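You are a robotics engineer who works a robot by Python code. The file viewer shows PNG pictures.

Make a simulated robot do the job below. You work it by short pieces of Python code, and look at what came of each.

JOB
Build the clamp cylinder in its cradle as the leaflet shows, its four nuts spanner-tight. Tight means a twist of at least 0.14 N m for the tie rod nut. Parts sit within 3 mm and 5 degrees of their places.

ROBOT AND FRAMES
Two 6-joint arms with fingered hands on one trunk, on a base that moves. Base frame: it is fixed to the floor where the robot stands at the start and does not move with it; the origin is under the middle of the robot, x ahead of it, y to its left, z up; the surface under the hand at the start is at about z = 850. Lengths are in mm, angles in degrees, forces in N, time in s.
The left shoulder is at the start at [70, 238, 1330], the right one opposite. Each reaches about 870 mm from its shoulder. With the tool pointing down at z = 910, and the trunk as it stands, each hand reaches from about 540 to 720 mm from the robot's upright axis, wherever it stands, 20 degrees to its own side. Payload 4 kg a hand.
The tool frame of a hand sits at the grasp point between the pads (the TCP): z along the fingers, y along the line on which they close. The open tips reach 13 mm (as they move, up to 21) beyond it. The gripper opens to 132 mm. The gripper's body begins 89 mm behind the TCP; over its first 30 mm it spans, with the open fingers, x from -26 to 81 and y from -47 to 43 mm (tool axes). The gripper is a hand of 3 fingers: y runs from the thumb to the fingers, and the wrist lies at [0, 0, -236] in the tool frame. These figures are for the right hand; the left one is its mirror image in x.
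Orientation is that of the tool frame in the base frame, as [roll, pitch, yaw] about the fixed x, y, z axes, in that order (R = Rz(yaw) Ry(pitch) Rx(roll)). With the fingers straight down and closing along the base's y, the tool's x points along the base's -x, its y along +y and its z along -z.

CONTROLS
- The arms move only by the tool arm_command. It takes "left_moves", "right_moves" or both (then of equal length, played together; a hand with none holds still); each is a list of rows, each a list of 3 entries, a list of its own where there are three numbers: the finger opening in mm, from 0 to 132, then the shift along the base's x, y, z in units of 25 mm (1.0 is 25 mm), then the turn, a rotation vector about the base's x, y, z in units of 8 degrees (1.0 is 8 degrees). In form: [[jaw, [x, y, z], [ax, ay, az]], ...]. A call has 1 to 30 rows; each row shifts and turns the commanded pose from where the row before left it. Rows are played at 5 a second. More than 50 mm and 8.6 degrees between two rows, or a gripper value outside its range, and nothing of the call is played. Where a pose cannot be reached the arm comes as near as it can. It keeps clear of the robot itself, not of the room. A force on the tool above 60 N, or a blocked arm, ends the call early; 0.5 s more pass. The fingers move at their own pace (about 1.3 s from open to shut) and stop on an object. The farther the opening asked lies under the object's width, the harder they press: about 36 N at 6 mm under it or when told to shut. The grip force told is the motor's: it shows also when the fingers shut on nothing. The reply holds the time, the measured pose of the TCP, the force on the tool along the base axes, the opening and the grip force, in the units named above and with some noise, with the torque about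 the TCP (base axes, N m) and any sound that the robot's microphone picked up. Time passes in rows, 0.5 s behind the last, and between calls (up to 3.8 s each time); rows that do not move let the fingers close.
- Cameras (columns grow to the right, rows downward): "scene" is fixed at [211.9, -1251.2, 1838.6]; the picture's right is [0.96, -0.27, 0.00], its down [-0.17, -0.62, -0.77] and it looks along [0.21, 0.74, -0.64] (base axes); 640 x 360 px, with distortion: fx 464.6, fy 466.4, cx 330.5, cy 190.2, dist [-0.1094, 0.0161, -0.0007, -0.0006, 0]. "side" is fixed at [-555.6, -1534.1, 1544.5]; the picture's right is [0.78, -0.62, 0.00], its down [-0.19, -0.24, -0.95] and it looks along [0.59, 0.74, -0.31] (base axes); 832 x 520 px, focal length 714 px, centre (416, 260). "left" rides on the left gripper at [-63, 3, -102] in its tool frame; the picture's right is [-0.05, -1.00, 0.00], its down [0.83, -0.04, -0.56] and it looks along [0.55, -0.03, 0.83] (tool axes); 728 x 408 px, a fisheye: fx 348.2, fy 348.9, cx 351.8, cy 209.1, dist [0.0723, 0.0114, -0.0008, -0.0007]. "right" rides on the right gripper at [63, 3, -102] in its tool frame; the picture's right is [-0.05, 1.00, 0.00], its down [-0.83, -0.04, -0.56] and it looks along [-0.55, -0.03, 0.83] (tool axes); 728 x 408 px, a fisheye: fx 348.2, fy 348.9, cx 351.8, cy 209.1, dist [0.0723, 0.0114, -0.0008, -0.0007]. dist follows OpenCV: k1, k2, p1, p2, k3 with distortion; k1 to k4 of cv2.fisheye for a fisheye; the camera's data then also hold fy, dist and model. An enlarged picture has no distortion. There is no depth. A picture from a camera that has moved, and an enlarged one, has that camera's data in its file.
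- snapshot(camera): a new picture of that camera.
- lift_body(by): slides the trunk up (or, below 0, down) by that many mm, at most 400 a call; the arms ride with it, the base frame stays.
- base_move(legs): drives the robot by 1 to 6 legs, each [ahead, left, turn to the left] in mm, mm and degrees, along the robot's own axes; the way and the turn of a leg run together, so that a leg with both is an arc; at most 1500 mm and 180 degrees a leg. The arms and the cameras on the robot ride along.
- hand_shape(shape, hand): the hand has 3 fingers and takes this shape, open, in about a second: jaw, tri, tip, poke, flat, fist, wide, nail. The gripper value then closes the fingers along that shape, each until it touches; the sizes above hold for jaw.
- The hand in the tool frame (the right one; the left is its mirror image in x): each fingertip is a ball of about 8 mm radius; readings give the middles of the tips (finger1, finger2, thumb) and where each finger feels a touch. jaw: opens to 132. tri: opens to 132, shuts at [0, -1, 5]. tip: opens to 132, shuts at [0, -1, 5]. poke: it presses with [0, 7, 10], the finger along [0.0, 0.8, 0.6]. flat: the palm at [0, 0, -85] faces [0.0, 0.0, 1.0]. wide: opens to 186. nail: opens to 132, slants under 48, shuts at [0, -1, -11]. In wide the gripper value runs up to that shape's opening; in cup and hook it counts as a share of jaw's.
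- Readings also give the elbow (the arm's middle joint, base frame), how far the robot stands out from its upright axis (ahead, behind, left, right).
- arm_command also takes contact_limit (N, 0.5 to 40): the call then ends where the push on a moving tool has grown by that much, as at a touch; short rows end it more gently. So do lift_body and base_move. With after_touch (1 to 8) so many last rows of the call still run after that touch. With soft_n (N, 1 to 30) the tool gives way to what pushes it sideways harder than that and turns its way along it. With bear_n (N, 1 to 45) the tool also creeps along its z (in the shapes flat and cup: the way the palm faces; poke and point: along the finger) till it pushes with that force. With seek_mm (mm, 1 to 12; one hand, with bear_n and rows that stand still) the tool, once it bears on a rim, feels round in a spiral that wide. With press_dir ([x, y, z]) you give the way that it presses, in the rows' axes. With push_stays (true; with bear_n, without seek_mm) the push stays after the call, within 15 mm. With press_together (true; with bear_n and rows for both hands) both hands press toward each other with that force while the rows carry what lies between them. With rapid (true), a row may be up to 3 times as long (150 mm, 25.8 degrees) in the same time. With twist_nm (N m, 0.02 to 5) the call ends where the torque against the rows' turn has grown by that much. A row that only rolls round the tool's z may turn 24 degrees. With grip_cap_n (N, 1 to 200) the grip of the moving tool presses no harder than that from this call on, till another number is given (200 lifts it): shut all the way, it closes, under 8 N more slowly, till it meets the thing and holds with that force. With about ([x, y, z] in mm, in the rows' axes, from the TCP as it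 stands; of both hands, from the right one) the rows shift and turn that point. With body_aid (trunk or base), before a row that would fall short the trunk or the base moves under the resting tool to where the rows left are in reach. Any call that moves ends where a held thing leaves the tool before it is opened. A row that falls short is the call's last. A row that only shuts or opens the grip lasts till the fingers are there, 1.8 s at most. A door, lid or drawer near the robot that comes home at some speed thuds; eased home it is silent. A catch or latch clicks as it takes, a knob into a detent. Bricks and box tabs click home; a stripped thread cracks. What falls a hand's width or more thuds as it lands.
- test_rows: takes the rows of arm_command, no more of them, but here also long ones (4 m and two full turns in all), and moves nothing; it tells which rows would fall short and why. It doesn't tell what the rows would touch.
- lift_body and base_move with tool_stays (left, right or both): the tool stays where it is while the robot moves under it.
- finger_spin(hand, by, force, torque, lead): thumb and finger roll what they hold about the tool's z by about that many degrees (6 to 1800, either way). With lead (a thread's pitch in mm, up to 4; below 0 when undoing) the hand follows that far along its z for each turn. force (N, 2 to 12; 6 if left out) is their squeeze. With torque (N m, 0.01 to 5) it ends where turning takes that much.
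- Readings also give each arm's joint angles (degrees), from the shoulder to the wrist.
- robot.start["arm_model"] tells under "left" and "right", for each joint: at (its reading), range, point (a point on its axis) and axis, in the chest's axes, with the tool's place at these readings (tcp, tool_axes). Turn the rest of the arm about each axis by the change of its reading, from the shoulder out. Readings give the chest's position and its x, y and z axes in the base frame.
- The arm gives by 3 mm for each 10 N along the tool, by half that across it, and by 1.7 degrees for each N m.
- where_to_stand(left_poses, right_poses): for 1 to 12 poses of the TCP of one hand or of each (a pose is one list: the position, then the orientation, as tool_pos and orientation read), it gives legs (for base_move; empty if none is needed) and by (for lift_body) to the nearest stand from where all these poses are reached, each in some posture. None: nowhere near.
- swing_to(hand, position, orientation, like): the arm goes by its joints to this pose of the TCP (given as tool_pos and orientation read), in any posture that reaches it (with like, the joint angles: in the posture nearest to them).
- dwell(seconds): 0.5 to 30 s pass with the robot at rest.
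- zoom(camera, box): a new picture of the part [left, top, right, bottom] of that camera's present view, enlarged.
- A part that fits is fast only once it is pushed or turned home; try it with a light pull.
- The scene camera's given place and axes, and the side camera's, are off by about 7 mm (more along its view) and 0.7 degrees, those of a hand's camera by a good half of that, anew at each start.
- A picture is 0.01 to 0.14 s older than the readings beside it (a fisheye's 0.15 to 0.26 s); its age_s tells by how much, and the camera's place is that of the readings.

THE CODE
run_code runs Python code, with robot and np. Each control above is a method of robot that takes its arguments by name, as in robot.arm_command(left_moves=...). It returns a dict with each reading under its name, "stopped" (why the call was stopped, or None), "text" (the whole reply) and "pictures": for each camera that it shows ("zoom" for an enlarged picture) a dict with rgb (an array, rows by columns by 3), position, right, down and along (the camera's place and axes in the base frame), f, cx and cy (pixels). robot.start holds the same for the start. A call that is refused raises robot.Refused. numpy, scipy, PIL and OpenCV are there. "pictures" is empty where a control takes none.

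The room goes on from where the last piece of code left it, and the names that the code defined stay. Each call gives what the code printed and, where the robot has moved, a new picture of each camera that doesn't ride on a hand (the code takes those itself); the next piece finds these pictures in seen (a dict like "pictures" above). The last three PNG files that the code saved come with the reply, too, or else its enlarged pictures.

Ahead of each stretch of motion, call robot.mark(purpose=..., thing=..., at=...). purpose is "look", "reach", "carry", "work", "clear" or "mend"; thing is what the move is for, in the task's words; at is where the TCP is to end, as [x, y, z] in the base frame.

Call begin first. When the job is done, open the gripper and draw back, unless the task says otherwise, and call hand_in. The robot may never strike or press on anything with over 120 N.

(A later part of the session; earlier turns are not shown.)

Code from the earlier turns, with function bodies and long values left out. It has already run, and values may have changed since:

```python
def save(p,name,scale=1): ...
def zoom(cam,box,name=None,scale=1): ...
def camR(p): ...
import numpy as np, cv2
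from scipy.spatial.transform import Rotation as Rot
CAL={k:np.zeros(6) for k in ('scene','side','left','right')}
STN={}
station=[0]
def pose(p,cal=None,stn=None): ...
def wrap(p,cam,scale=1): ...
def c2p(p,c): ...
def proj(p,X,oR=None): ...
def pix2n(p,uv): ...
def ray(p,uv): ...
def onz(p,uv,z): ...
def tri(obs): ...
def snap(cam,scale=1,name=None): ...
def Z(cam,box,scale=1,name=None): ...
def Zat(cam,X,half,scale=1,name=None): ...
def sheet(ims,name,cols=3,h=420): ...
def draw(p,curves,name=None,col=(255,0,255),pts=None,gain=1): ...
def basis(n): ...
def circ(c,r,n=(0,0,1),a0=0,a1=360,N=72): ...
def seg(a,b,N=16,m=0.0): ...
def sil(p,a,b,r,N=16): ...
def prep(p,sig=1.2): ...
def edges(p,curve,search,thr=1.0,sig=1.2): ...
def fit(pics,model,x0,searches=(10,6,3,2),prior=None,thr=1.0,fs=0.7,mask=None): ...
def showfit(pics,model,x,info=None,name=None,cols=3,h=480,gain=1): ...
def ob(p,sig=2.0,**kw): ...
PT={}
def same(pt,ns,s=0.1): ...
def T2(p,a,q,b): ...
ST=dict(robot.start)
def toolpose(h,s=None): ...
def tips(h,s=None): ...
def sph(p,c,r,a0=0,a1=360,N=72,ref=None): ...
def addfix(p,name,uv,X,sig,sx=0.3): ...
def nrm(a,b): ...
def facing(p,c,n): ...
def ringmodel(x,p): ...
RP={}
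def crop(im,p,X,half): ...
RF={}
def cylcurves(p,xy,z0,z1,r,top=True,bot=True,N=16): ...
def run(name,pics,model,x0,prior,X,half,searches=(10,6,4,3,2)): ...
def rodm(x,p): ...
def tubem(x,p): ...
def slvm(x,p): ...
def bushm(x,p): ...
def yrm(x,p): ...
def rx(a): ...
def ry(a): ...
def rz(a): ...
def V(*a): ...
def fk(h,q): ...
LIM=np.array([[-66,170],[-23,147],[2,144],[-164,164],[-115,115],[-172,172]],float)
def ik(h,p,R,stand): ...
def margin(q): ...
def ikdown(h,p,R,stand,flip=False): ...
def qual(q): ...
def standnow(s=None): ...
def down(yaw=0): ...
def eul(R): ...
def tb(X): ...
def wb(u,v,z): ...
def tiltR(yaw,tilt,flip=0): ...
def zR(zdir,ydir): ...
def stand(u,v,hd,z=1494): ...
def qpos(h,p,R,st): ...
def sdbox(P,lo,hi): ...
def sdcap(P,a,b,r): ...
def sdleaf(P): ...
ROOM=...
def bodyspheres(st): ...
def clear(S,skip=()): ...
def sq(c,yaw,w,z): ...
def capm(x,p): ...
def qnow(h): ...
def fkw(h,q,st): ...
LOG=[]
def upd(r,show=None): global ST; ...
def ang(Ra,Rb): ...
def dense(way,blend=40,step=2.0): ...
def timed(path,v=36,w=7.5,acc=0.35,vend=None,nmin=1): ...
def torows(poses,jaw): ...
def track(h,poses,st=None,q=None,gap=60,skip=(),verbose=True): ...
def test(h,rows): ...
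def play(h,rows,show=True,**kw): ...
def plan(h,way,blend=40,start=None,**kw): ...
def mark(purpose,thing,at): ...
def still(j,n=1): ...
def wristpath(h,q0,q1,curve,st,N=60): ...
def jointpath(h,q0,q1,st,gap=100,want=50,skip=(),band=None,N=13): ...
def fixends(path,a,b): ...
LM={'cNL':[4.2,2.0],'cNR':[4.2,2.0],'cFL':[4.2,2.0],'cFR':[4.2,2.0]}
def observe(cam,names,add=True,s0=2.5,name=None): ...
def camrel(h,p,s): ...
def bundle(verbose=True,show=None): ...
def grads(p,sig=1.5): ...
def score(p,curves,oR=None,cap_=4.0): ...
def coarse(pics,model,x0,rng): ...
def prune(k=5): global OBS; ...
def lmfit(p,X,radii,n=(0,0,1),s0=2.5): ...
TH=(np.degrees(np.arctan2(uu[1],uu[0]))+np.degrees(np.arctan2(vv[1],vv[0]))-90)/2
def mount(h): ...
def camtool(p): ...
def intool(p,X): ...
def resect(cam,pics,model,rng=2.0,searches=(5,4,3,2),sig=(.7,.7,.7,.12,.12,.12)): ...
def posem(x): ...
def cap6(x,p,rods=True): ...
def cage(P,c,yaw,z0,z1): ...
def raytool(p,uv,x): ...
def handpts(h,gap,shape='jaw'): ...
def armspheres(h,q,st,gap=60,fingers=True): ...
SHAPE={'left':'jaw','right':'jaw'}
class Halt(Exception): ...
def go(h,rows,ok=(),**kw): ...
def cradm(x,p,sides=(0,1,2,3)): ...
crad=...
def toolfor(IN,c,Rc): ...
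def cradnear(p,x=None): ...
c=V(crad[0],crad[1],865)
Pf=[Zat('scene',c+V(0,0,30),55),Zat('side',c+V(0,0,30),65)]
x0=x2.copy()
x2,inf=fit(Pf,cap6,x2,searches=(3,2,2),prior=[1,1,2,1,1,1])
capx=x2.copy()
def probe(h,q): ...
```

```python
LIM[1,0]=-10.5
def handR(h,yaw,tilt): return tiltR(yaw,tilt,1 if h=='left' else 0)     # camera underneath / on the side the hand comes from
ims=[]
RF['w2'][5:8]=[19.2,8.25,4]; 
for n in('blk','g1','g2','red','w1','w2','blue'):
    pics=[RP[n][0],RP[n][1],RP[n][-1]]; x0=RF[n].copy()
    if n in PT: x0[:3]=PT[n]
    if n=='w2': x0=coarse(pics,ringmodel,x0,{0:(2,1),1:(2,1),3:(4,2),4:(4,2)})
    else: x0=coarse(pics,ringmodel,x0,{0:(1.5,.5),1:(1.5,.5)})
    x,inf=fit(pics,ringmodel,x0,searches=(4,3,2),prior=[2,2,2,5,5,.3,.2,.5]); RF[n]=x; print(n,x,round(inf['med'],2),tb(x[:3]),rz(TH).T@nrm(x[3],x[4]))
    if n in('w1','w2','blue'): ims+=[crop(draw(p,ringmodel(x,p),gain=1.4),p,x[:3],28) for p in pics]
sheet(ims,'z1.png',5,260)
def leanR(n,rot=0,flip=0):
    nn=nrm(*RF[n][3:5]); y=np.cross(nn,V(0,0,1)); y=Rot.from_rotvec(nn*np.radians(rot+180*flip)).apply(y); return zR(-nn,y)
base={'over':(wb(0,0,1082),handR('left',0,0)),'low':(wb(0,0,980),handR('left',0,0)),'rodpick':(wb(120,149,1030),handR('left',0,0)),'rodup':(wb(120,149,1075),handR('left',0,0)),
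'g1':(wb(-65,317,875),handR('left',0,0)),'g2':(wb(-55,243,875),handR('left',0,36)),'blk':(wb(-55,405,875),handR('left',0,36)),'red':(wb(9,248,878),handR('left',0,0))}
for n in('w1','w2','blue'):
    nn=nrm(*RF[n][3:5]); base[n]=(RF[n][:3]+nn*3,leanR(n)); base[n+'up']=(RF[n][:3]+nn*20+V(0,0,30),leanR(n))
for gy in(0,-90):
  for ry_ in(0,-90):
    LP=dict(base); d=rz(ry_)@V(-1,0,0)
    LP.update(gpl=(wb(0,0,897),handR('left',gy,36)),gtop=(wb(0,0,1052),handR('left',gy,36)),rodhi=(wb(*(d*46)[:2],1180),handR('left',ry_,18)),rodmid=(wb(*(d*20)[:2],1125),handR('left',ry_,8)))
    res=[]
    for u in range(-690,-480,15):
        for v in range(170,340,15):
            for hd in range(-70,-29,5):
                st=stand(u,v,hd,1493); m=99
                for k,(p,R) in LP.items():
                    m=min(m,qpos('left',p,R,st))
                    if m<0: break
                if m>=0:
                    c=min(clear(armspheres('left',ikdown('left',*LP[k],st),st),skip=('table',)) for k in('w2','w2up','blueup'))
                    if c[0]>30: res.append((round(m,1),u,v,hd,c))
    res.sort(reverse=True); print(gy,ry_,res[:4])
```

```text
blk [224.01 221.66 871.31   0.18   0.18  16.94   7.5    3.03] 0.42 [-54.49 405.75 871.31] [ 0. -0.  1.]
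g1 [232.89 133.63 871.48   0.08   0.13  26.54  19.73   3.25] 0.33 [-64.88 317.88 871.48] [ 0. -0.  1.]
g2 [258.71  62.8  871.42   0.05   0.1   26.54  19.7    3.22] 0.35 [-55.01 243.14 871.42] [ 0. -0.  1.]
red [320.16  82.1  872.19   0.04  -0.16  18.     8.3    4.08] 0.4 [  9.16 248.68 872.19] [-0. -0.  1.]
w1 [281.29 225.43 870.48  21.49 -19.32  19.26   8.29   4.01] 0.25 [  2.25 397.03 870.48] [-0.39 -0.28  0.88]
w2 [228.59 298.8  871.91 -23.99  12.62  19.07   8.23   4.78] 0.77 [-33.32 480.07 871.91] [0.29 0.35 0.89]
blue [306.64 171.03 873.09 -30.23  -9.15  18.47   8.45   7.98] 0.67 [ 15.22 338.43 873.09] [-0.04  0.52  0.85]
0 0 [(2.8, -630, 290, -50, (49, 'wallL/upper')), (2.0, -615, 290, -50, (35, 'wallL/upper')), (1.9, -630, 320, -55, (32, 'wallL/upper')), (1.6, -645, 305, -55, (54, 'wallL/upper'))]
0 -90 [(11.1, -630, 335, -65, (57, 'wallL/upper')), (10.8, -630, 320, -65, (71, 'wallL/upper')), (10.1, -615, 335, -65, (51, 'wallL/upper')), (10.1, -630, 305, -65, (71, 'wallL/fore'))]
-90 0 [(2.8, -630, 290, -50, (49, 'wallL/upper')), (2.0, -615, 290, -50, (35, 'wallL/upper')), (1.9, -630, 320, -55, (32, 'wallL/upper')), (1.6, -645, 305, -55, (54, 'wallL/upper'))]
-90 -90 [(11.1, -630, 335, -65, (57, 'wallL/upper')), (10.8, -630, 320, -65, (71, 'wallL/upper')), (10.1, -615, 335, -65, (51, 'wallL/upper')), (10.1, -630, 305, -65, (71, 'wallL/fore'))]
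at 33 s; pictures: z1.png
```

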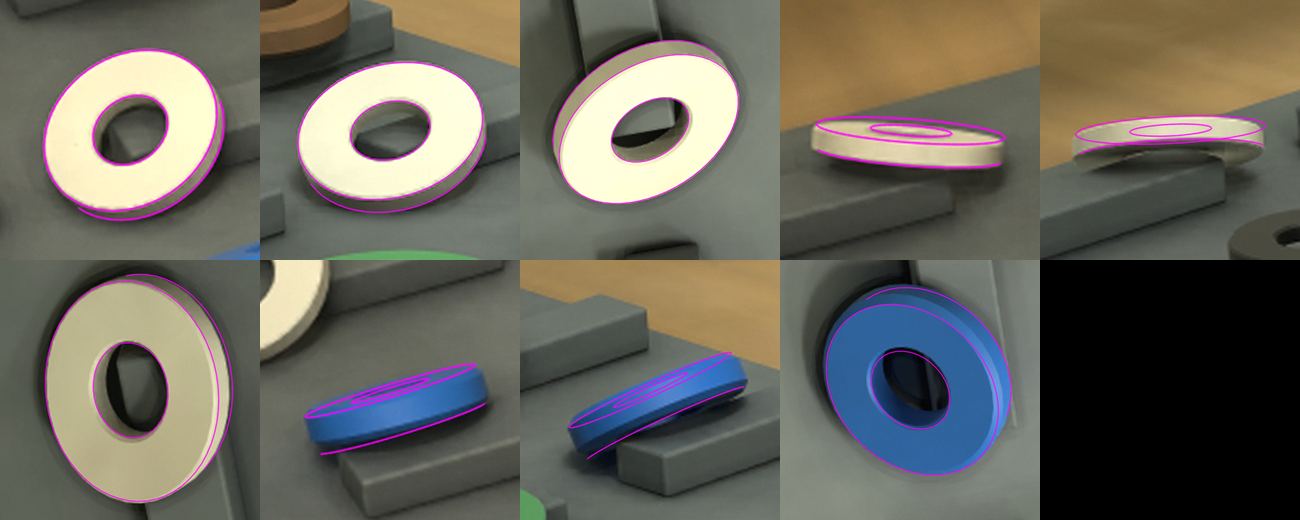

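```python
lib12=r'''
def leg(s0,s1):
    th=np.radians(s1[2]-s0[2]); D=(rz(s0[2]).T@V(s1[0]-s0[0],s1[1]-s0[1],0))[:2]
    M=np.eye(2) if abs(th)<1e-6 else np.array([[np.sin(th),np.cos(th)-1],[1-np.cos(th),np.sin(th)]])/th
    a=np.linalg.solve(M,D); return [float(a[0]),float(a[1]),float(np.degrees(th))]
def along(s0,l,t):
    th=np.radians(l[2])*t; M=np.eye(2) if abs(th)<1e-6 else np.array([[np.sin(th),np.cos(th)-1],[1-np.cos(th),np.sin(th)]])/th
    D=rz(s0[2])@V(*(M@np.array(l[:2])*t),0); return (s0[0]+D[0],s0[1]+D[1],s0[2]+l[2]*t,s0[3])
def drivecheck(stands,qs=None,s0=None,extra=None):
    s0=s0 or standnow(); qs=qs or {h:qnow(h) for h in('left','right')}; legs=[]; best={}
    for s1 in stands:
        l=leg(s0,s1); legs.append(l)
        for t in np.linspace(0,1,16):
            s=along(s0,l,t)
            for h in qs: best[h]=min(best.get(h,(999,'')),clear(armspheres(h,qs[h],s,ST[h+'_finger_gap'])))
            best['body']=min(best.get('body',(999,'')),clear(bodyspheres(s),skip=('leaflet',)))
        s0=along(s0,l,1)
    print('  legs',np.round(legs,1).tolist(),best); return legs
def where(): s=standnow(); return np.r_[tb(V(s[0],s[1],s[3])),s[2]-TH]
'''
exec(lib12); open('lib.py','a').write(lib12)
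AX=capx[:2].copy(); au=tb(capx[:3])
ROOM['cage']=lambda P:cage(P,au,0,870,1033)
SL=stand(-625,305,-60,1493)
LP.update(gpl=(wb(0,0,897),handR('left',0,36)),gtop=(wb(0,0,1052),handR('left',0,36)))
for k,(p,R) in LP.items(): q=ikdown('left',p,R,SL); print(k,np.round(q),clear(armspheres('left',q,SL),skip=('table','cage','rod')))
o,R=toolpose('right'); print(where())
park=(wb(-105,-15,965),handR('right',35,32))
ps=plan('right',[(o+rz(TH)@V(-52,0,30),R),park],v=30); Qs=track('right',ps,gap=70); rows=torows(ps,70); test('right',rows)
legs=drivecheck([SL],{'left':qnow('left'),'right':Qs[-1]})
```

```text
over [  35.   19.   69.   16. -105.  -37.] (265, 'wallL/upper')
low [ 35.  16.  51.  13. -87. -40.] (217, 'tray/finger')
rodpick [ 30.  38.  54.  32. -90. -52.] (137, 'leaflet/finger')
rodup [ 30.  41.  61.  35. -96. -49.] (158, 'leaflet/finger')
g1 [-25.  44.  87.  45. -63. -32.] (94, 'wallL/upper')
g2 [-22.  18.  92. -20. -57. -12.] (141, 'wallL/upper')
blk [-45.  36.  96. -17. -44.  10.] (30, 'wallL/upper')
red [ -2.  38.  68.  40. -71. -44.] (154, 'leaflet/finger')
w1 [ -26.   39.   85.    8.  -65. -163.] (92, 'wallL/upper')
w1up [ -32.   46.   96.   14.  -71. -157.] (69, 'wallL/upper')
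w2 [-24.  53.  38. 111. -66. -52.] (73, 'legL/finger')
w2up [-40.  62.  52. 125. -61. -49.] (59, 'wallL/upper')
blue [-27.  51.  60. 115. -38.  -1.] (84, 'wallL/upper')
blueup [-41.  61.  72. 129. -31.  -1.] (57, 'wallL/upper')
gpl [ 22.   3.  51. -33. -58. -17.] (198, 'tray/finger')
gtop [ 18.   5.  86. -26. -84. -32.] (259, 'tray/finger')
rodhi [  21.   43.   97.   52. -100. -112.] (254, 'wallL/upper')
rodmid [  29.   27.   84.   31. -106. -122.] (265, 'wallL/upper')
[-317.88  264.26 1492.5   -12.4 ]
  9 rows; q min [ -44.   -4.  106.    7.  -50. -132.] max [ -30.   28.  123.   42.  -45. -110.] end [ -44.   28.  123.   42.  -50. -132.] margin 6.2 max step 6.9 clear (8, 'cage/finger')
  test: every row is in reach
right fingertips at the last pose, as now bent (base frame): [[230.0, -179.0, 953.0], [244.0, -164.0, 966.0], [299.0, -228.0, 960.0]]
  legs [[-279.9, -152.9, -47.6]] {'left': (81, 'rod/finger'), 'right': (51, 'cage/finger'), 'body': (80, 'bench3/base')}
at 33 s; pictures: scene, side
```

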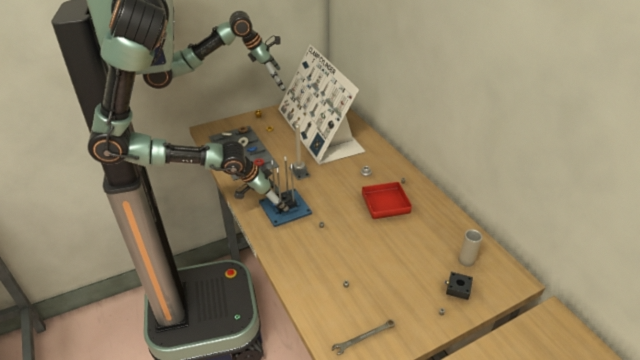

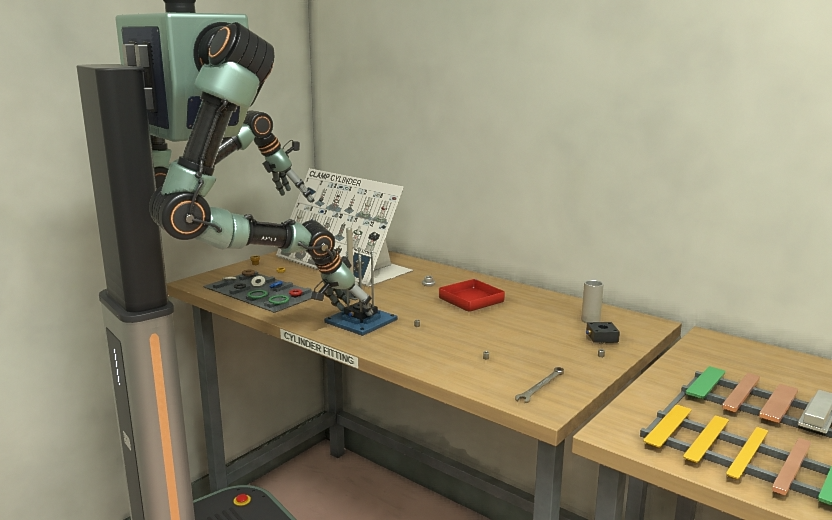

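```python
ROOM['bench3']=lambda P:sdbox(P,(-1700,-1500,0),(-1000,690,1900))
for park in[(wb(-20,-105,960),handR('right',20,30)),(wb(10,-115,950),handR('right',25,30)),(wb(-30,-90,940),handR('right',15,28))]:
    ps=plan('right',[(o+rz(TH)@V(-62,0,28),R),(wb(-80,-70,935),handR('right',8,31)),park],v=30,blend=25); Qs=track('right',ps,gap=70)
    legs=drivecheck([SL],{'left':qnow('left'),'right':Qs[-1]})
    p,Rr=fkw('right',Qs[-1],SL); t,M=mount('right'); v=(wb(0,0,960)-p-Rr@t)@(Rr@M); print('   cradle in camera',np.degrees(np.arctan2(v[:2],v[2])),np.linalg.norm(v),tb(p))
```

```text
9 rows; q min [ -42.   -4.  106.    7.  -53. -116.] max [ -28.   32.  117.   41.  -44. -105.] end [ -28.   32.  112.   41.  -53. -116.] margin 6.2 max step 10.0 clear (8, 'cage/finger')
  legs [[-279.9, -152.9, -47.6]] {'left': (81, 'rod/finger'), 'right': (-57, 'bench3/upper'), 'body': (80, 'bench3/base')}
   cradle in camera [39.77 19.93] 798.5750288596274 [-696.53 -164.27  960.8 ]
  10 rows; q min [ -42.   -4.  105.    7.  -57. -126.] max [ -20.   30.  117.   45.  -44. -105.] end [ -20.   30.  105.   45.  -57. -126.] margin 6.2 max step 9.9 clear (8, 'cage/finger')
  legs [[-279.9, -152.9, -47.6]] {'left': (81, 'rod/finger'), 'right': (-31, 'bench3/upper'), 'body': (80, 'bench3/base')}
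   cradle in camera [37.75 21.05] 795.4387208598756 [-683.68 -193.12  950.77]
  9 rows; q min [ -42.   -4.  106.    7.  -55. -112.] max [ -29.   25.  117.   32.  -44. -105.] end [ -29.   25.  112.   32.  -55. -112.] margin 6.2 max step 9.2 clear (8, 'cage/finger')
  legs [[-279.9, -152.9, -47.6]] {'left': (81, 'rod/finger'), 'right': (-33, 'bench3/upper'), 'body': (80, 'bench3/base')}
   cradle in camera [43.92 23.09] 783.6878907025482 [-692.17 -146.76  940.74]
at 33 s; pictures: none, as the robot has not moved
```

```python
ps=plan('right',[(o+rz(TH)@V(-45,0,22),R),(wb(-82,-3,945),R)],v=25); Qs=track('right',ps,gap=70); rows=torows(ps,70)
legs=drivecheck([SL],{'left':qnow('left'),'right':Qs[-1]})
mark('clear','base cap with tie rods',ps[-1][0])
go('right',rows)
P1=[Zat('right',V(*AX,900),50),Zat('right',V(*AX,985),50),Zat('scene',V(*AX,950),100),Zat('side',V(*AX,950),100)]
x2,inf=fit(P1[2:],cap6,capx,searches=(3,2,2),prior=[1,1,.3,.1,.1,1]); print('cap',x2,inf['med'],tb(x2[:3])); capx=x2
mark('reach','green gasket',RF['g2'][:3])
upd(robot.base_move(legs=legs),['left','right']); print(where())
snap('left',1.5,'z1.png'); snap('right',1.5,'z2.png');
```

```text
6 rows; q min [ -45.   -4.  106.    7.  -46. -110.] max [ -30.    0.  122.    9.  -45. -108.] end [ -45.    0.  122.    9.  -46. -108.] margin 6.2 max step 4.2 clear (8, 'cage/finger')
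  legs [[-279.9, -152.9, -47.6]] {'left': (81, 'rod/finger'), 'right': (39, 'bench3/upper'), 'body': (80, 'bench3/base')}
t=35.0 right tb=[-83.01  -2.21 943.7 ] pos=[284.5, -182.8, 943.7] ori=[-179.9, 31.8, -166.7] F=[-0.2, -0.1, 0.3] T=[0.0, -0.03, -0.01] gap=69.7 grip=0.1 q=[ -46.   -1.  122.    9.  -46. -108.]
   stopped: None | right joints allow a turn about the tool's z of: [280.0, -60.0]
cap [ 364.95 -162.11  866.15    0.15    0.09   12.64] 0.2404858414887625 [  0.01   0.57 866.15]
t=37.7 left tb=[-188.38   45.94 1090.1 ] pos=[171.2, -158.6, 1090.1] ori=[-180.0, 28.6, 133.1] F=[0.3, 0.1, 0.3] T=[0.01, 0.01, 0.03] gap=131.9 grip=0.1 q=[-12.   0. 131.  -0. -90.  90.]
t=37.7 right tb=[-651.51  -48.01  943.8 ] pos=[-260.6, -350.6, 943.8] ori=[-179.9, 31.7, 146.3] F=[0.1, 0.0, -0.6] T=[0.01, 0.0, -0.03] gap=69.7 grip=0.2 q=[ -46.   -1.  122.    9.  -46. -108.]
[-617.21  301.55 1492.2   -59.4 ]
at 38 s; pictures: scene, side, z1.png, z2.png
```

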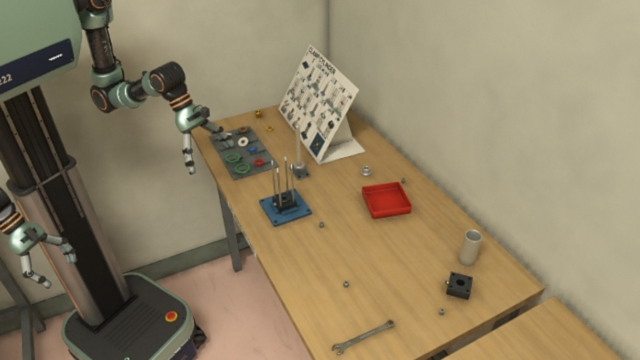

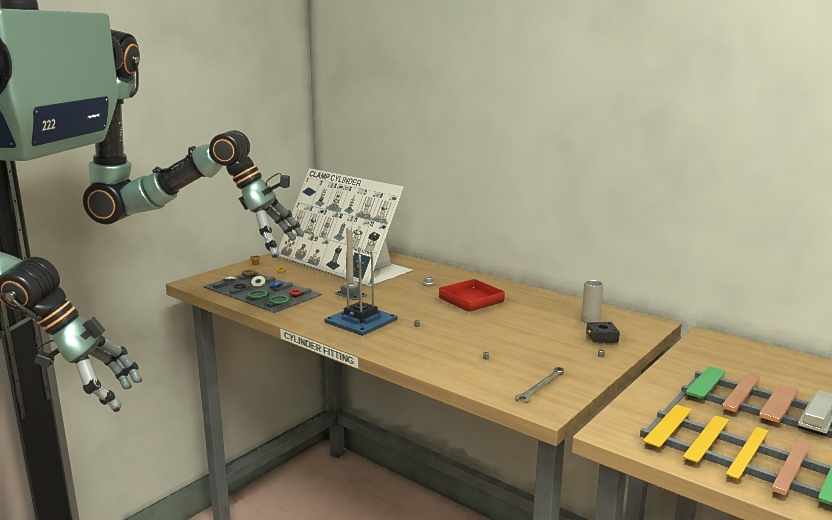

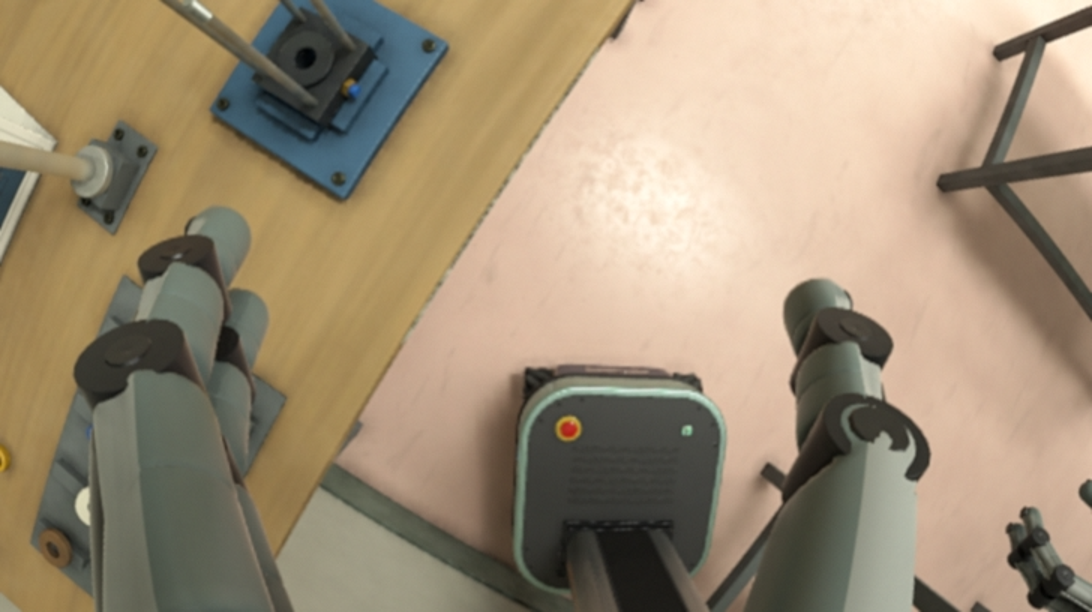

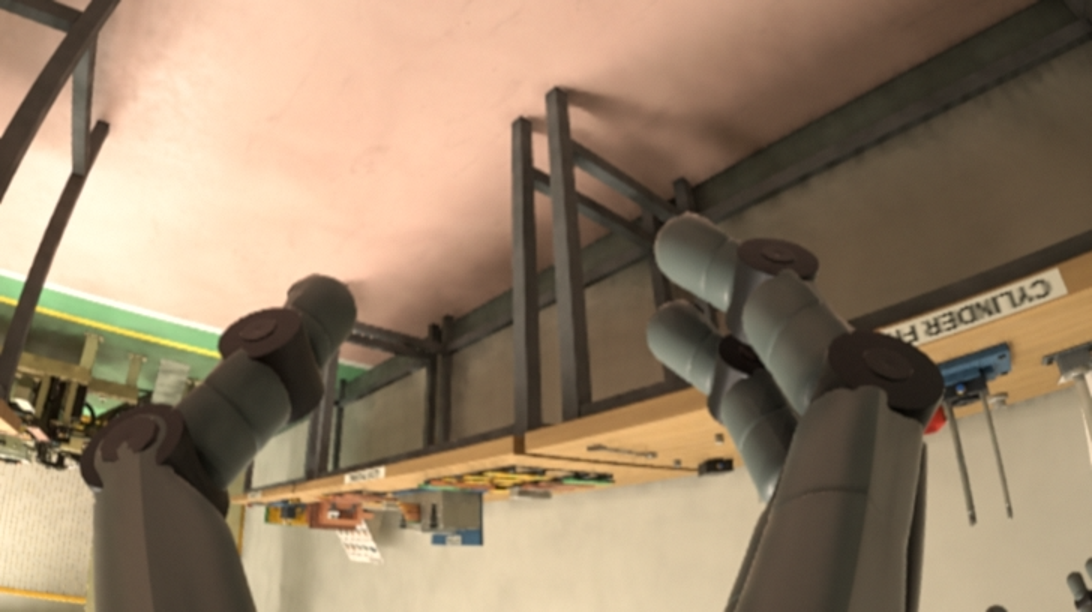

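```python
PT['spig2']=V(*capx[:2],capx[2]+30.6); LM['spig2']=[19.3,7.2]
for k in('hNL','hNR','hFR'): LM[k]=[4.2,2.0]
observe('left',['cNL','cNR','cFL','spig2','hNR','brown'],add=False,s0=7,name='z1.png')
upd(robot.hand_shape(shape='tip',hand='left'),['left']); SHAPE['left']='tip'; print(ST['left_fingertips'])
snap('left',1.5,'z2.png'); o,R=toolpose('left'); sheet([Zat('side',o-R[:,2]*50,90),Zat('scene',o-R[:,2]*50,90)],'z3.png',2,480)
```

```text
left cNL off [2.48 0.97] med 0.81 ppm 8.3
  left cNR off [2.23 1.84] med 0.72 ppm 8.6
  left cFL off [1.92 0.56] med 0.6 ppm 8.7
  left spig2 off [1.84 0.7 ] med 0.59 ppm 9.3
  left hNR off [2.41 0.43] med 0.6 ppm 8.4
  left brown off [ 3.19 -1.81] med 0.25 ppm 7.9
t=38.6 left tb=[-190.28   46.16 1091.3 ] pos=[169.3, -158.8, 1091.3] ori=[179.9, 28.6, 133.1] F=[-0.2, -0.4, 1.2] T=[-0.01, 0.06, -0.03] gap=131.9 grip=0.1 q=[-12.   0. 131.  -0. -90.  90.]
[[-12.6, 73.8, 4.7], [12.1, 73.9, 5.4], [0.1, -75.1, 3.0]]
at 39 s; pictures: scene, side, z1.png, z2.png, z3.png
```

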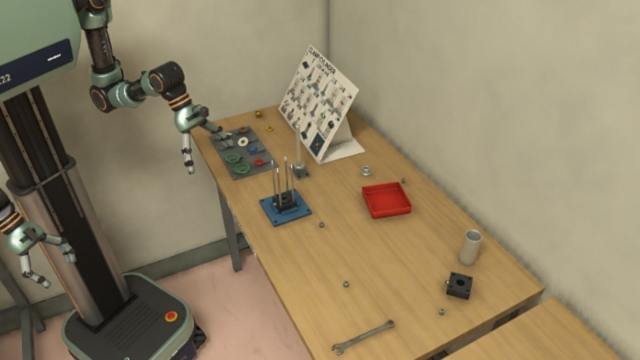

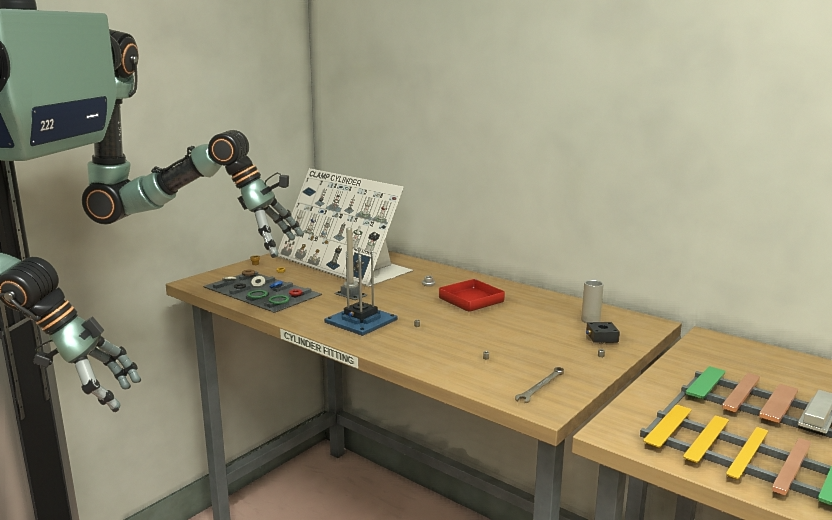

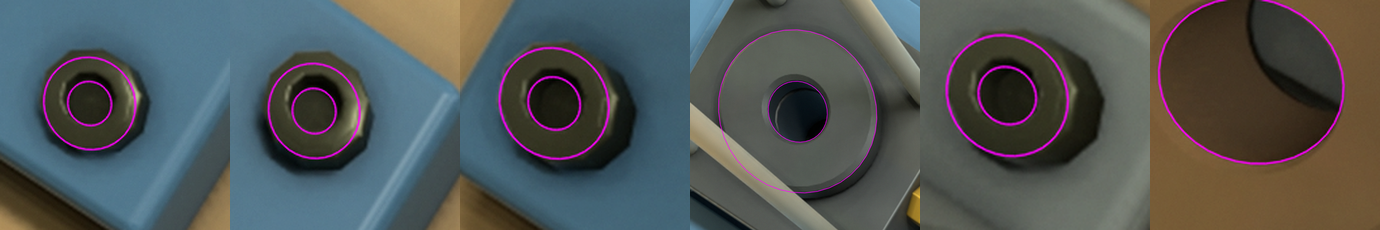

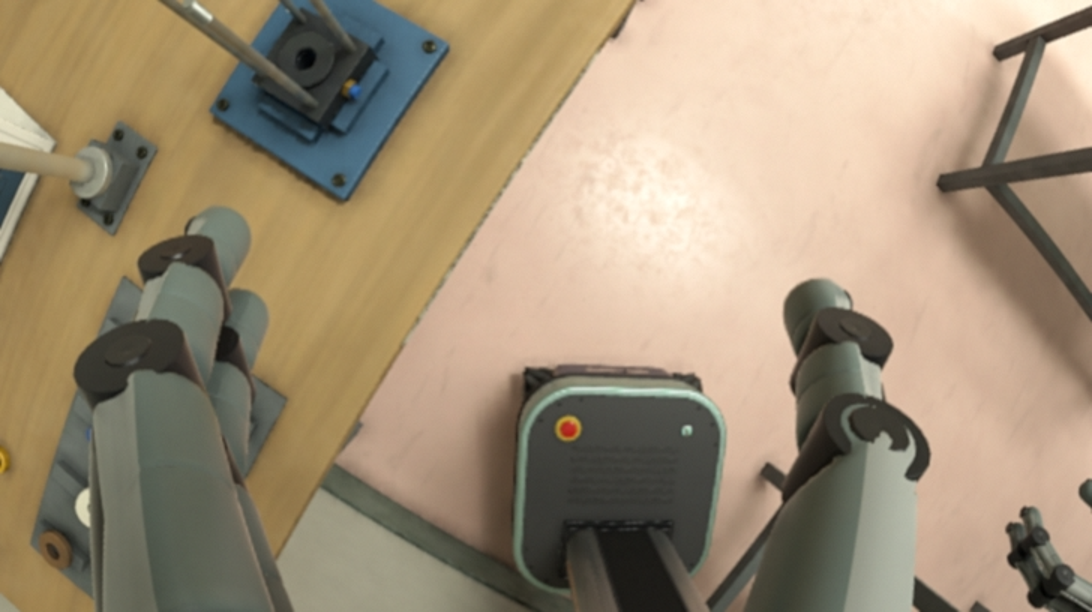

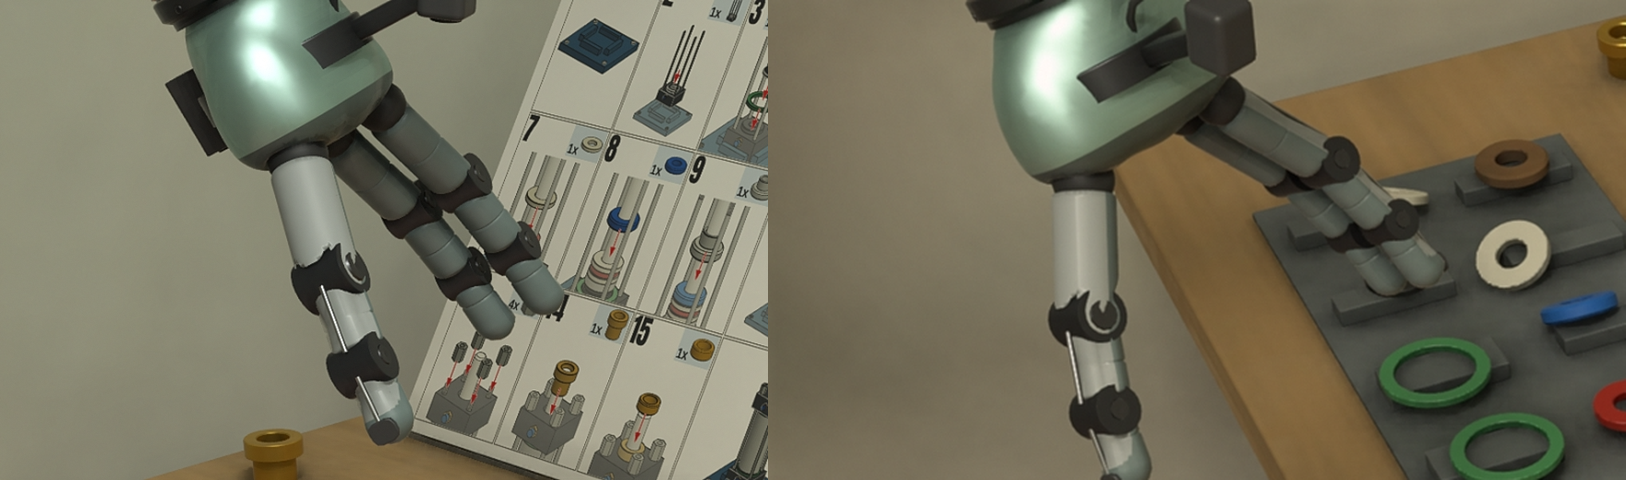

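```python
SHAPE['left']='jaw'
RDN=tiltR(0,0,0)
def ringgrasp(c,n,R,t,Ro,dz=0.0):
    "TCP that puts the ring's middle between the tips"
    cy=((Ro+7)-np.sqrt((Ro+7)**2-144)-1)/2
    return np.asarray(c)-np.asarray(n)*t/2-R@V(0,cy,4.7+dz)
x=RF['g2']; PG=ringgrasp(x[:3],V(0,0,1),RDN,3.2,26.5); pre=PG+V(0,0,32)
ps=plan('left',[(pre+V(-15,-25,60),RDN),(pre,RDN)],blend=60); track('left',ps); rows=torows(ps,[132,90,62,62]); 
mark('reach','green gasket',PG)
go('left',rows); print(ST['left_fingertips'])
snap('left',1.5,'z1.png');
```

```text
13 rows; q min [-16.  -0.  90.  -0. -92.  90.] max [-12.  41. 130.  39. -76. 156.] end [-14.  38.  90.  38. -76. 149.] margin 10.3 max step 9.5 clear (109, 'rod/cam')
t=42.2 left tb=[-53.29 243.58 907.2 ] pos=[260.3, 63.6, 907.2] ori=[-179.7, -0.1, -167.6] F=[0.2, 0.8, 0.1] T=[-0.02, 0.0, 0.01] gap=61.8 grip=0.1 q=[-15.  39.  91.  39. -76. 150.]
   stopped: None | left joints allow a turn about the tool's z of: [320.0, -20.0]
[[-11.8, 38.9, 5.4], [12.4, 38.7, 5.0], [0.0, -39.7, 4.2]]
at 42 s; pictures: scene, side, z1.png
```

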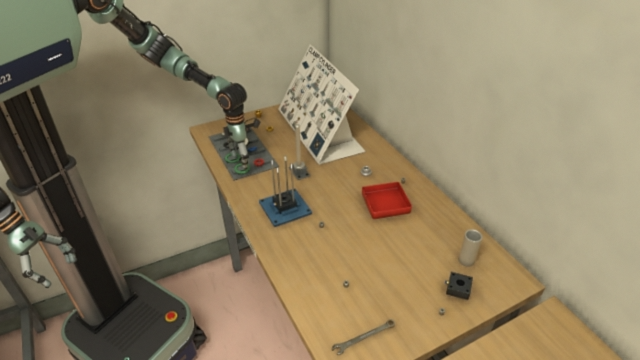

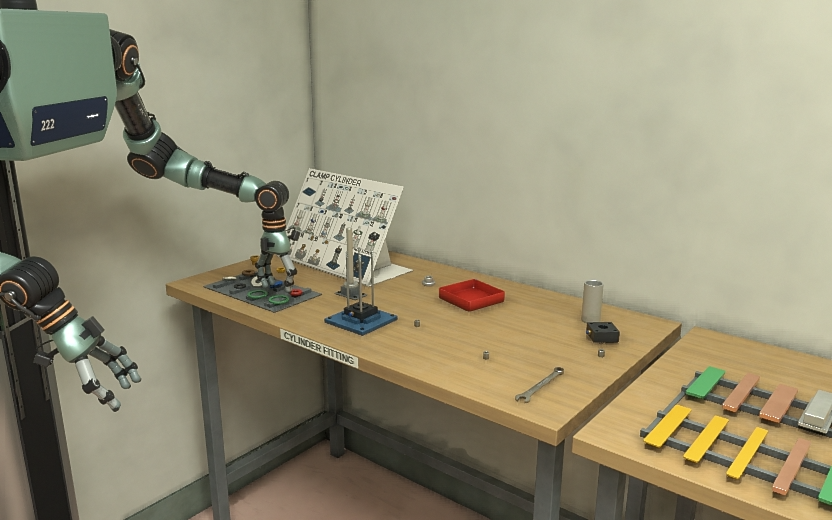

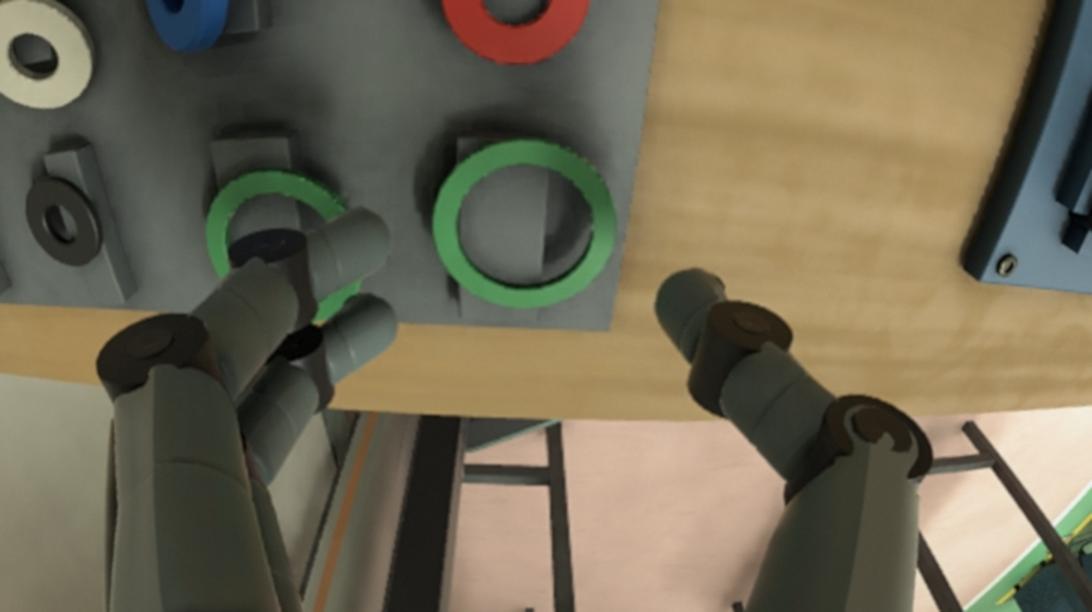

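```python
def ringtop(x,p):
    c=x[:3]; n=nrm(x[3],x[4]); return [circ(c,x[5],n,N=60),circ(c,x[6],n,N=40)]
def locate(h,names,rng=3.5):
    pics=[Zat(h,RF[n][:3],RF[n][5]+12) for n in names]; mp={id(p):n for p,n in zip(pics,names)}
    resect(h,pics,lambda p:ringtop(RF[mp[id(p)]],p),rng=rng,searches=(8,5,3,2),sig=(2,2,2,.4,.4,.4))
    o,R=camtool(pics[0]); print('  tool by camera',o,np.round(eul(R),2),'reading',ST[h+'_tool_pos'])
    return pics,[draw(p,ringtop(RF[mp[id(p)]],p),gain=1.3) for p in pics]
pics,ims=locate('left',['g2','g1','blk','w1'])
o,R=camtool(pics[0]); T=np.array(ST['left_fingertips'])@R.T+o
for t in T: p=Zat('left',t,14); ims.append(draw(p,[sph(p,t,8)],gain=1.3))
for c in('side','scene'): p=Zat(c,o,35); ims.append(draw(p,[sph(p,t,8) for t in T],gain=1.3))
sheet(ims[:7],'z1.png',4,330); sheet(ims[7:],'z2.png',2,420)
```

```text
station [-1.45  1.61  2.51 -0.02 -0.11 -0.17] med 0.34
  tool by camera [256.26  64.69 905.4 ] [-179.83   -0.08 -167.64] reading [260.3, 63.6, 907.2]
at 42 s; pictures: z1.png, z2.png
```

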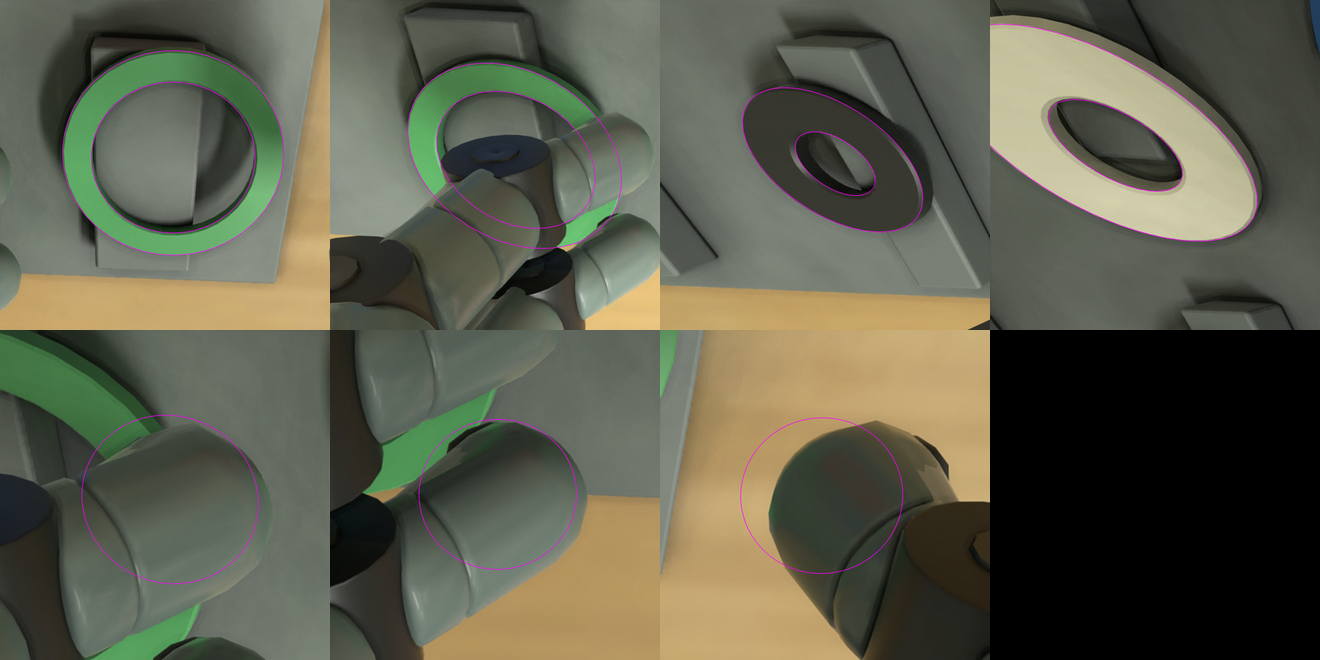

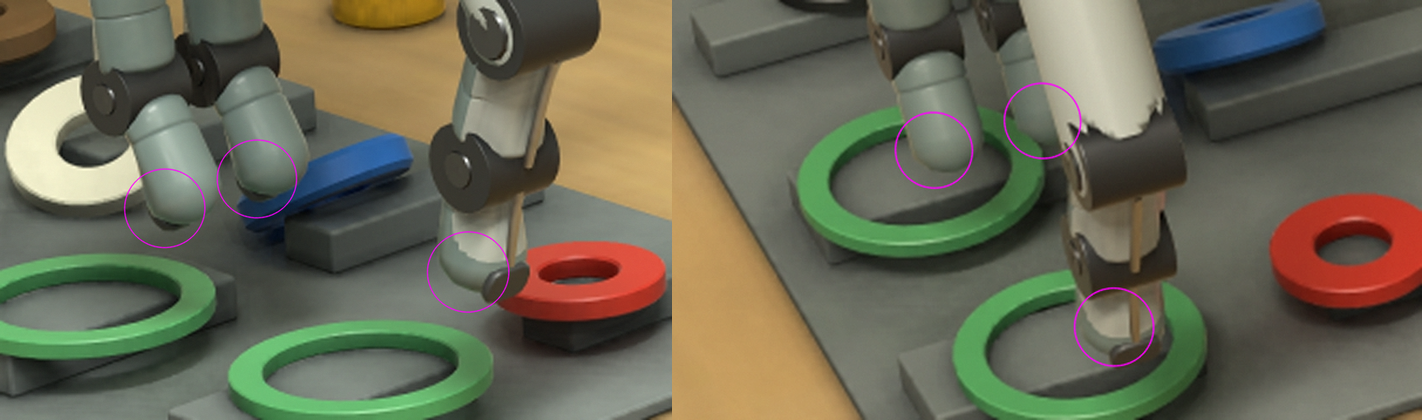

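```python
A=np.array([l['left_tool_pos']+l['left_orientation'][1:2] for l in LOG[:10]]); print('idle left',A.std(0),np.array([l['left_fingertips'] for l in LOG[:10]]).std(0).ravel())
def stlog(i): return robot.start if i==0 else LOG[i-1]
for k in STN: 
    o,R=toolpose(k[0],stlog(k[1])); print(k,CAL[k[0]]+STN[k],np.round(tb(o)),np.round(eul(R)))
```

```text
idle left [0.16 0.17 0.52 0.04] [0. 0. 0. 0. 0. 0. 0. 0. 0.]
('left', 0) [ 1.96 -1.02 -2.42 -0.02  0.4  -0.16] [158. 374. 928.] [180.  29. 180.]
('right', 0) [ 5.63 -3.81 -0.7   0.06 -0.12  0.09] [   1. -204. 1030.] [180.  -0. 180.]
('left', 1) [ 1.38 -0.81 -2.49 -0.04  0.34 -0.15] [ 158.  374. 1089.] [ 180.   28. -180.]
('right', 1) [ 5.46 -4.67 -0.47  0.13 -0.19  0.08] [   2. -205. 1194.] [180.  -0. 180.]
('right', 2) [ 5.62 -4.57 -0.29  0.04 -0.07  0.02] [  25. -346.  998.] [-179.  -76.   28.]
('right', 3) [ 6.01 -2.28 -1.65  0.16 -0.11 -0.12] [ 100. -324.  988.] [-179.  -76.   28.]
('right', 6) [ 7.14 -1.19 -2.7   0.5  -0.11  0.73] [  35. -296.  919.] [ 180.   29. -175.]
('right', 7) [ 3.96 -1.7  -3.05  0.47 -0.09  0.06] [  84. -301.  873.] [-179.   29. -174.]
('right', 9) [ 3.96 -1.7  -3.05  0.47 -0.09  0.06] [  86. -298.  906.] [-179.   29. -174.]
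('right', 11) [ 4.64 -2.64 -0.31  0.   -0.35 -0.16] [-12.  -9. 905.] [-179.   31. -167.]
('right', 12) [ 6.36 -1.87 -0.36 -0.04 -0.41 -0.11] [-16.   1. 896.] [-180.   32. -167.]
('left', 19) [ 0.35  0.72  0.05 -0.05  0.27 -0.31] [-53. 244. 907.] [-180.   -0. -168.]
at 42 s; pictures: none, as the robot has not moved
```

```python
lib13=r'''
def shift_tool(p,d):
    "the tool really is at camtool(p)+d: move the mount to suit"
    c=p['cam']; e=np.r_[p['R0']@np.asarray(d,float),0,0,0]; CAL[c]=CAL[c]-e
    for k in STN:
        if k[0]==c: STN[k]=STN[k]+e
def tipsat(p,h): o,R=camtool(p); return np.array(ST[h+'_fingertips'])@R.T+o
def carrystn(h,prev):
    "start a new station with the same error in the base frame as an earlier picture had"
    b=snap(h); s=STN.get((h,prev['st']),np.zeros(6)); M=b['R0']@prev['R0'].T; STN[h,station[0]]=np.r_[M@s[:3],M@s[3:]]
def touches(h):
    t=ST.get(h+'_touch'); return t
'''
exec(lib13); open('lib.py','a').write(lib13)
shift_tool(pics[0],V(0.3,-2.0,1.4)); print(CAL['left'])
s0=camtool(pics[0]); prev=pics[0]
go('left',torows(plan('left',[(PG,RDN)],start=s0,v=14),61))
carrystn('left',prev)
pics,ims=locate('left',['g2','blk'],rng=2)
o,R=camtool(pics[0]); T=tipsat(pics[0],'left'); print('target',PG,'ring in tool',intool(pics[0],RF['g2'][:3]-V(0,0,1.6)))
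ims=ims[:1]
for c in('side','scene'): p=Zat(c,o,35); ims.append(draw(p,[sph(p,t,8) for t in T],gain=1.3))
sheet(ims,'z2.png',3,420)
```

```text
[-0.21 -1.86 -1.44 -0.03  0.38 -0.14]
t=43.7 left tb=[-54.24 240.21 874.1 ] pos=[260.1, 60.1, 874.1] ori=[179.9, 0.0, -167.4] F=[-0.2, 0.4, -0.1] T=[-0.01, 0.0, 0.02] gap=61.4 grip=0.0 q=[-12.  34.  84.  35. -73. 146.]
   stopped: None | left joints allow a turn about the tool's z of: [310.0, -20.0]
  station [-1.36  3.75  0.04 -0.09  0.4  -0.18] med 0.43
  tool by camera [257.81  59.51 875.71] [-179.77   -0.05 -166.82] reading [260.1, 60.1, 874.1]
target [258.84  62.2  874.52] ring in tool [-1.63  3.02  5.87]
at 44 s; pictures: scene, side, z2.png
```

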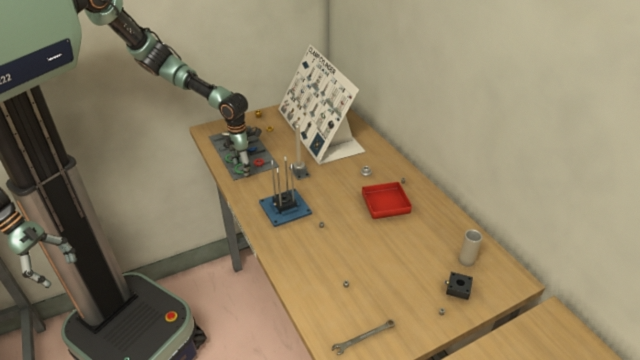

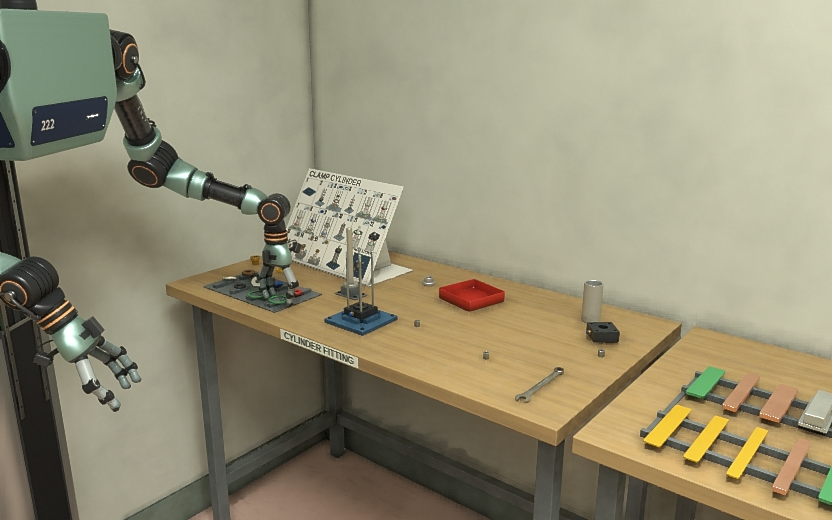

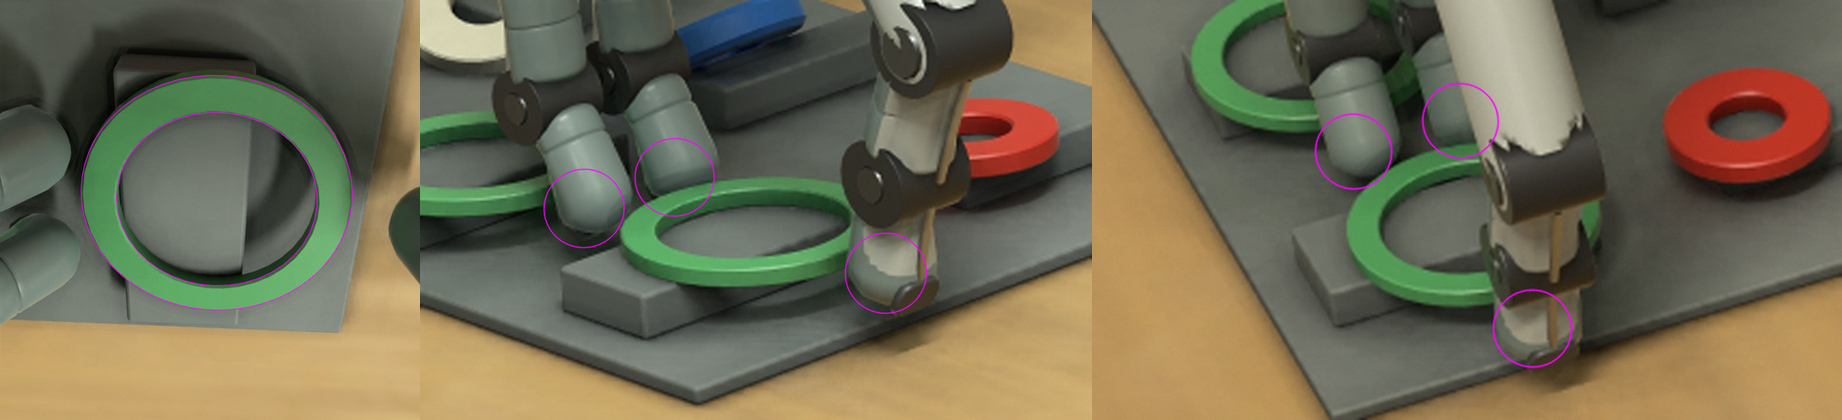

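```python
o,R=toolpose('left'); d=R@V(-1.4,2.4,1.6)
go('left',[[61.0,list(d/25),[0,0,0]],[58.0,[0,0,0],[0,0,0]]]+still(44,2),grip_cap_n=4)
print(ST['left_fingertips'],repr(ST['left_touch']))
def held(h,x_tool,R_,Ri,rng=2.5,show=None,tilt=8):
    "ring (top face centre, tool frame) as the hand camera sees it; returns centre and normal (tool frame)"
    b=snap(h); o,R=camtool(b); c=o+R@V(*x_tool); p=Zat(h,c,R_+12)
    m=lambda x,p:[circ(o+R@x[:3],r,R@Rot.from_rotvec(np.radians([x[3],x[4],0])).apply([0,0,-1.]),N=60) for r in(R_,Ri)]
    x=coarse([p],m,V(*x_tool,0,0),{0:(rng,.5),1:(rng,.5),2:(2,1)}); x,inf=fit([p],m,x,searches=(10,6,3,2),prior=[5,5,5,tilt,tilt])
    print('  held ring (tool):',x,'med',round(inf['med'],2)); return x,p,draw(p,m(x,p),gain=1.3)
x,p,im=held('left',(0,0.6,3.1),26.5,19.7)
sheet([im,Zat('side',o,35),Zat('scene',o,35)],'z1.png',3,400)
```

```text
t=45.0 left tb=[-51.88 243.47 873.6 ] pos=[261.7, 63.8, 873.6] ori=[179.9, 0.0, -167.4] F=[-0.2, -0.5, 0.6] T=[-0.02, 0.01, 0.0] gap=48.2 grip=4.5 q=[-12.  34.  83.  35. -73. 146.]
   stopped: None | left_mean force: [-0.02, 0.1, -0.11] | left_touch: [[-9.6, 25.5, 5.7], [9.7, 25.3, 5.2], [1.5, -24.3, 5.8]] | right_mean force: [-0.15, -0.1, -0.03] | left joints allow a turn about the tool's z of: [310.0, -20.0]
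[[-11.3, 31.4, 5.1], [12.2, 32.2, 4.6], [-0.5, -32.9, 3.7]] [[-9.6, 25.5, 5.7], [9.7, 25.3, 5.2], [1.5, -24.3, 5.8]]
  held ring (tool): [0.15 0.39 2.65 0.12 0.33] med 0.23
at 45 s; pictures: scene, side, z1.png
```

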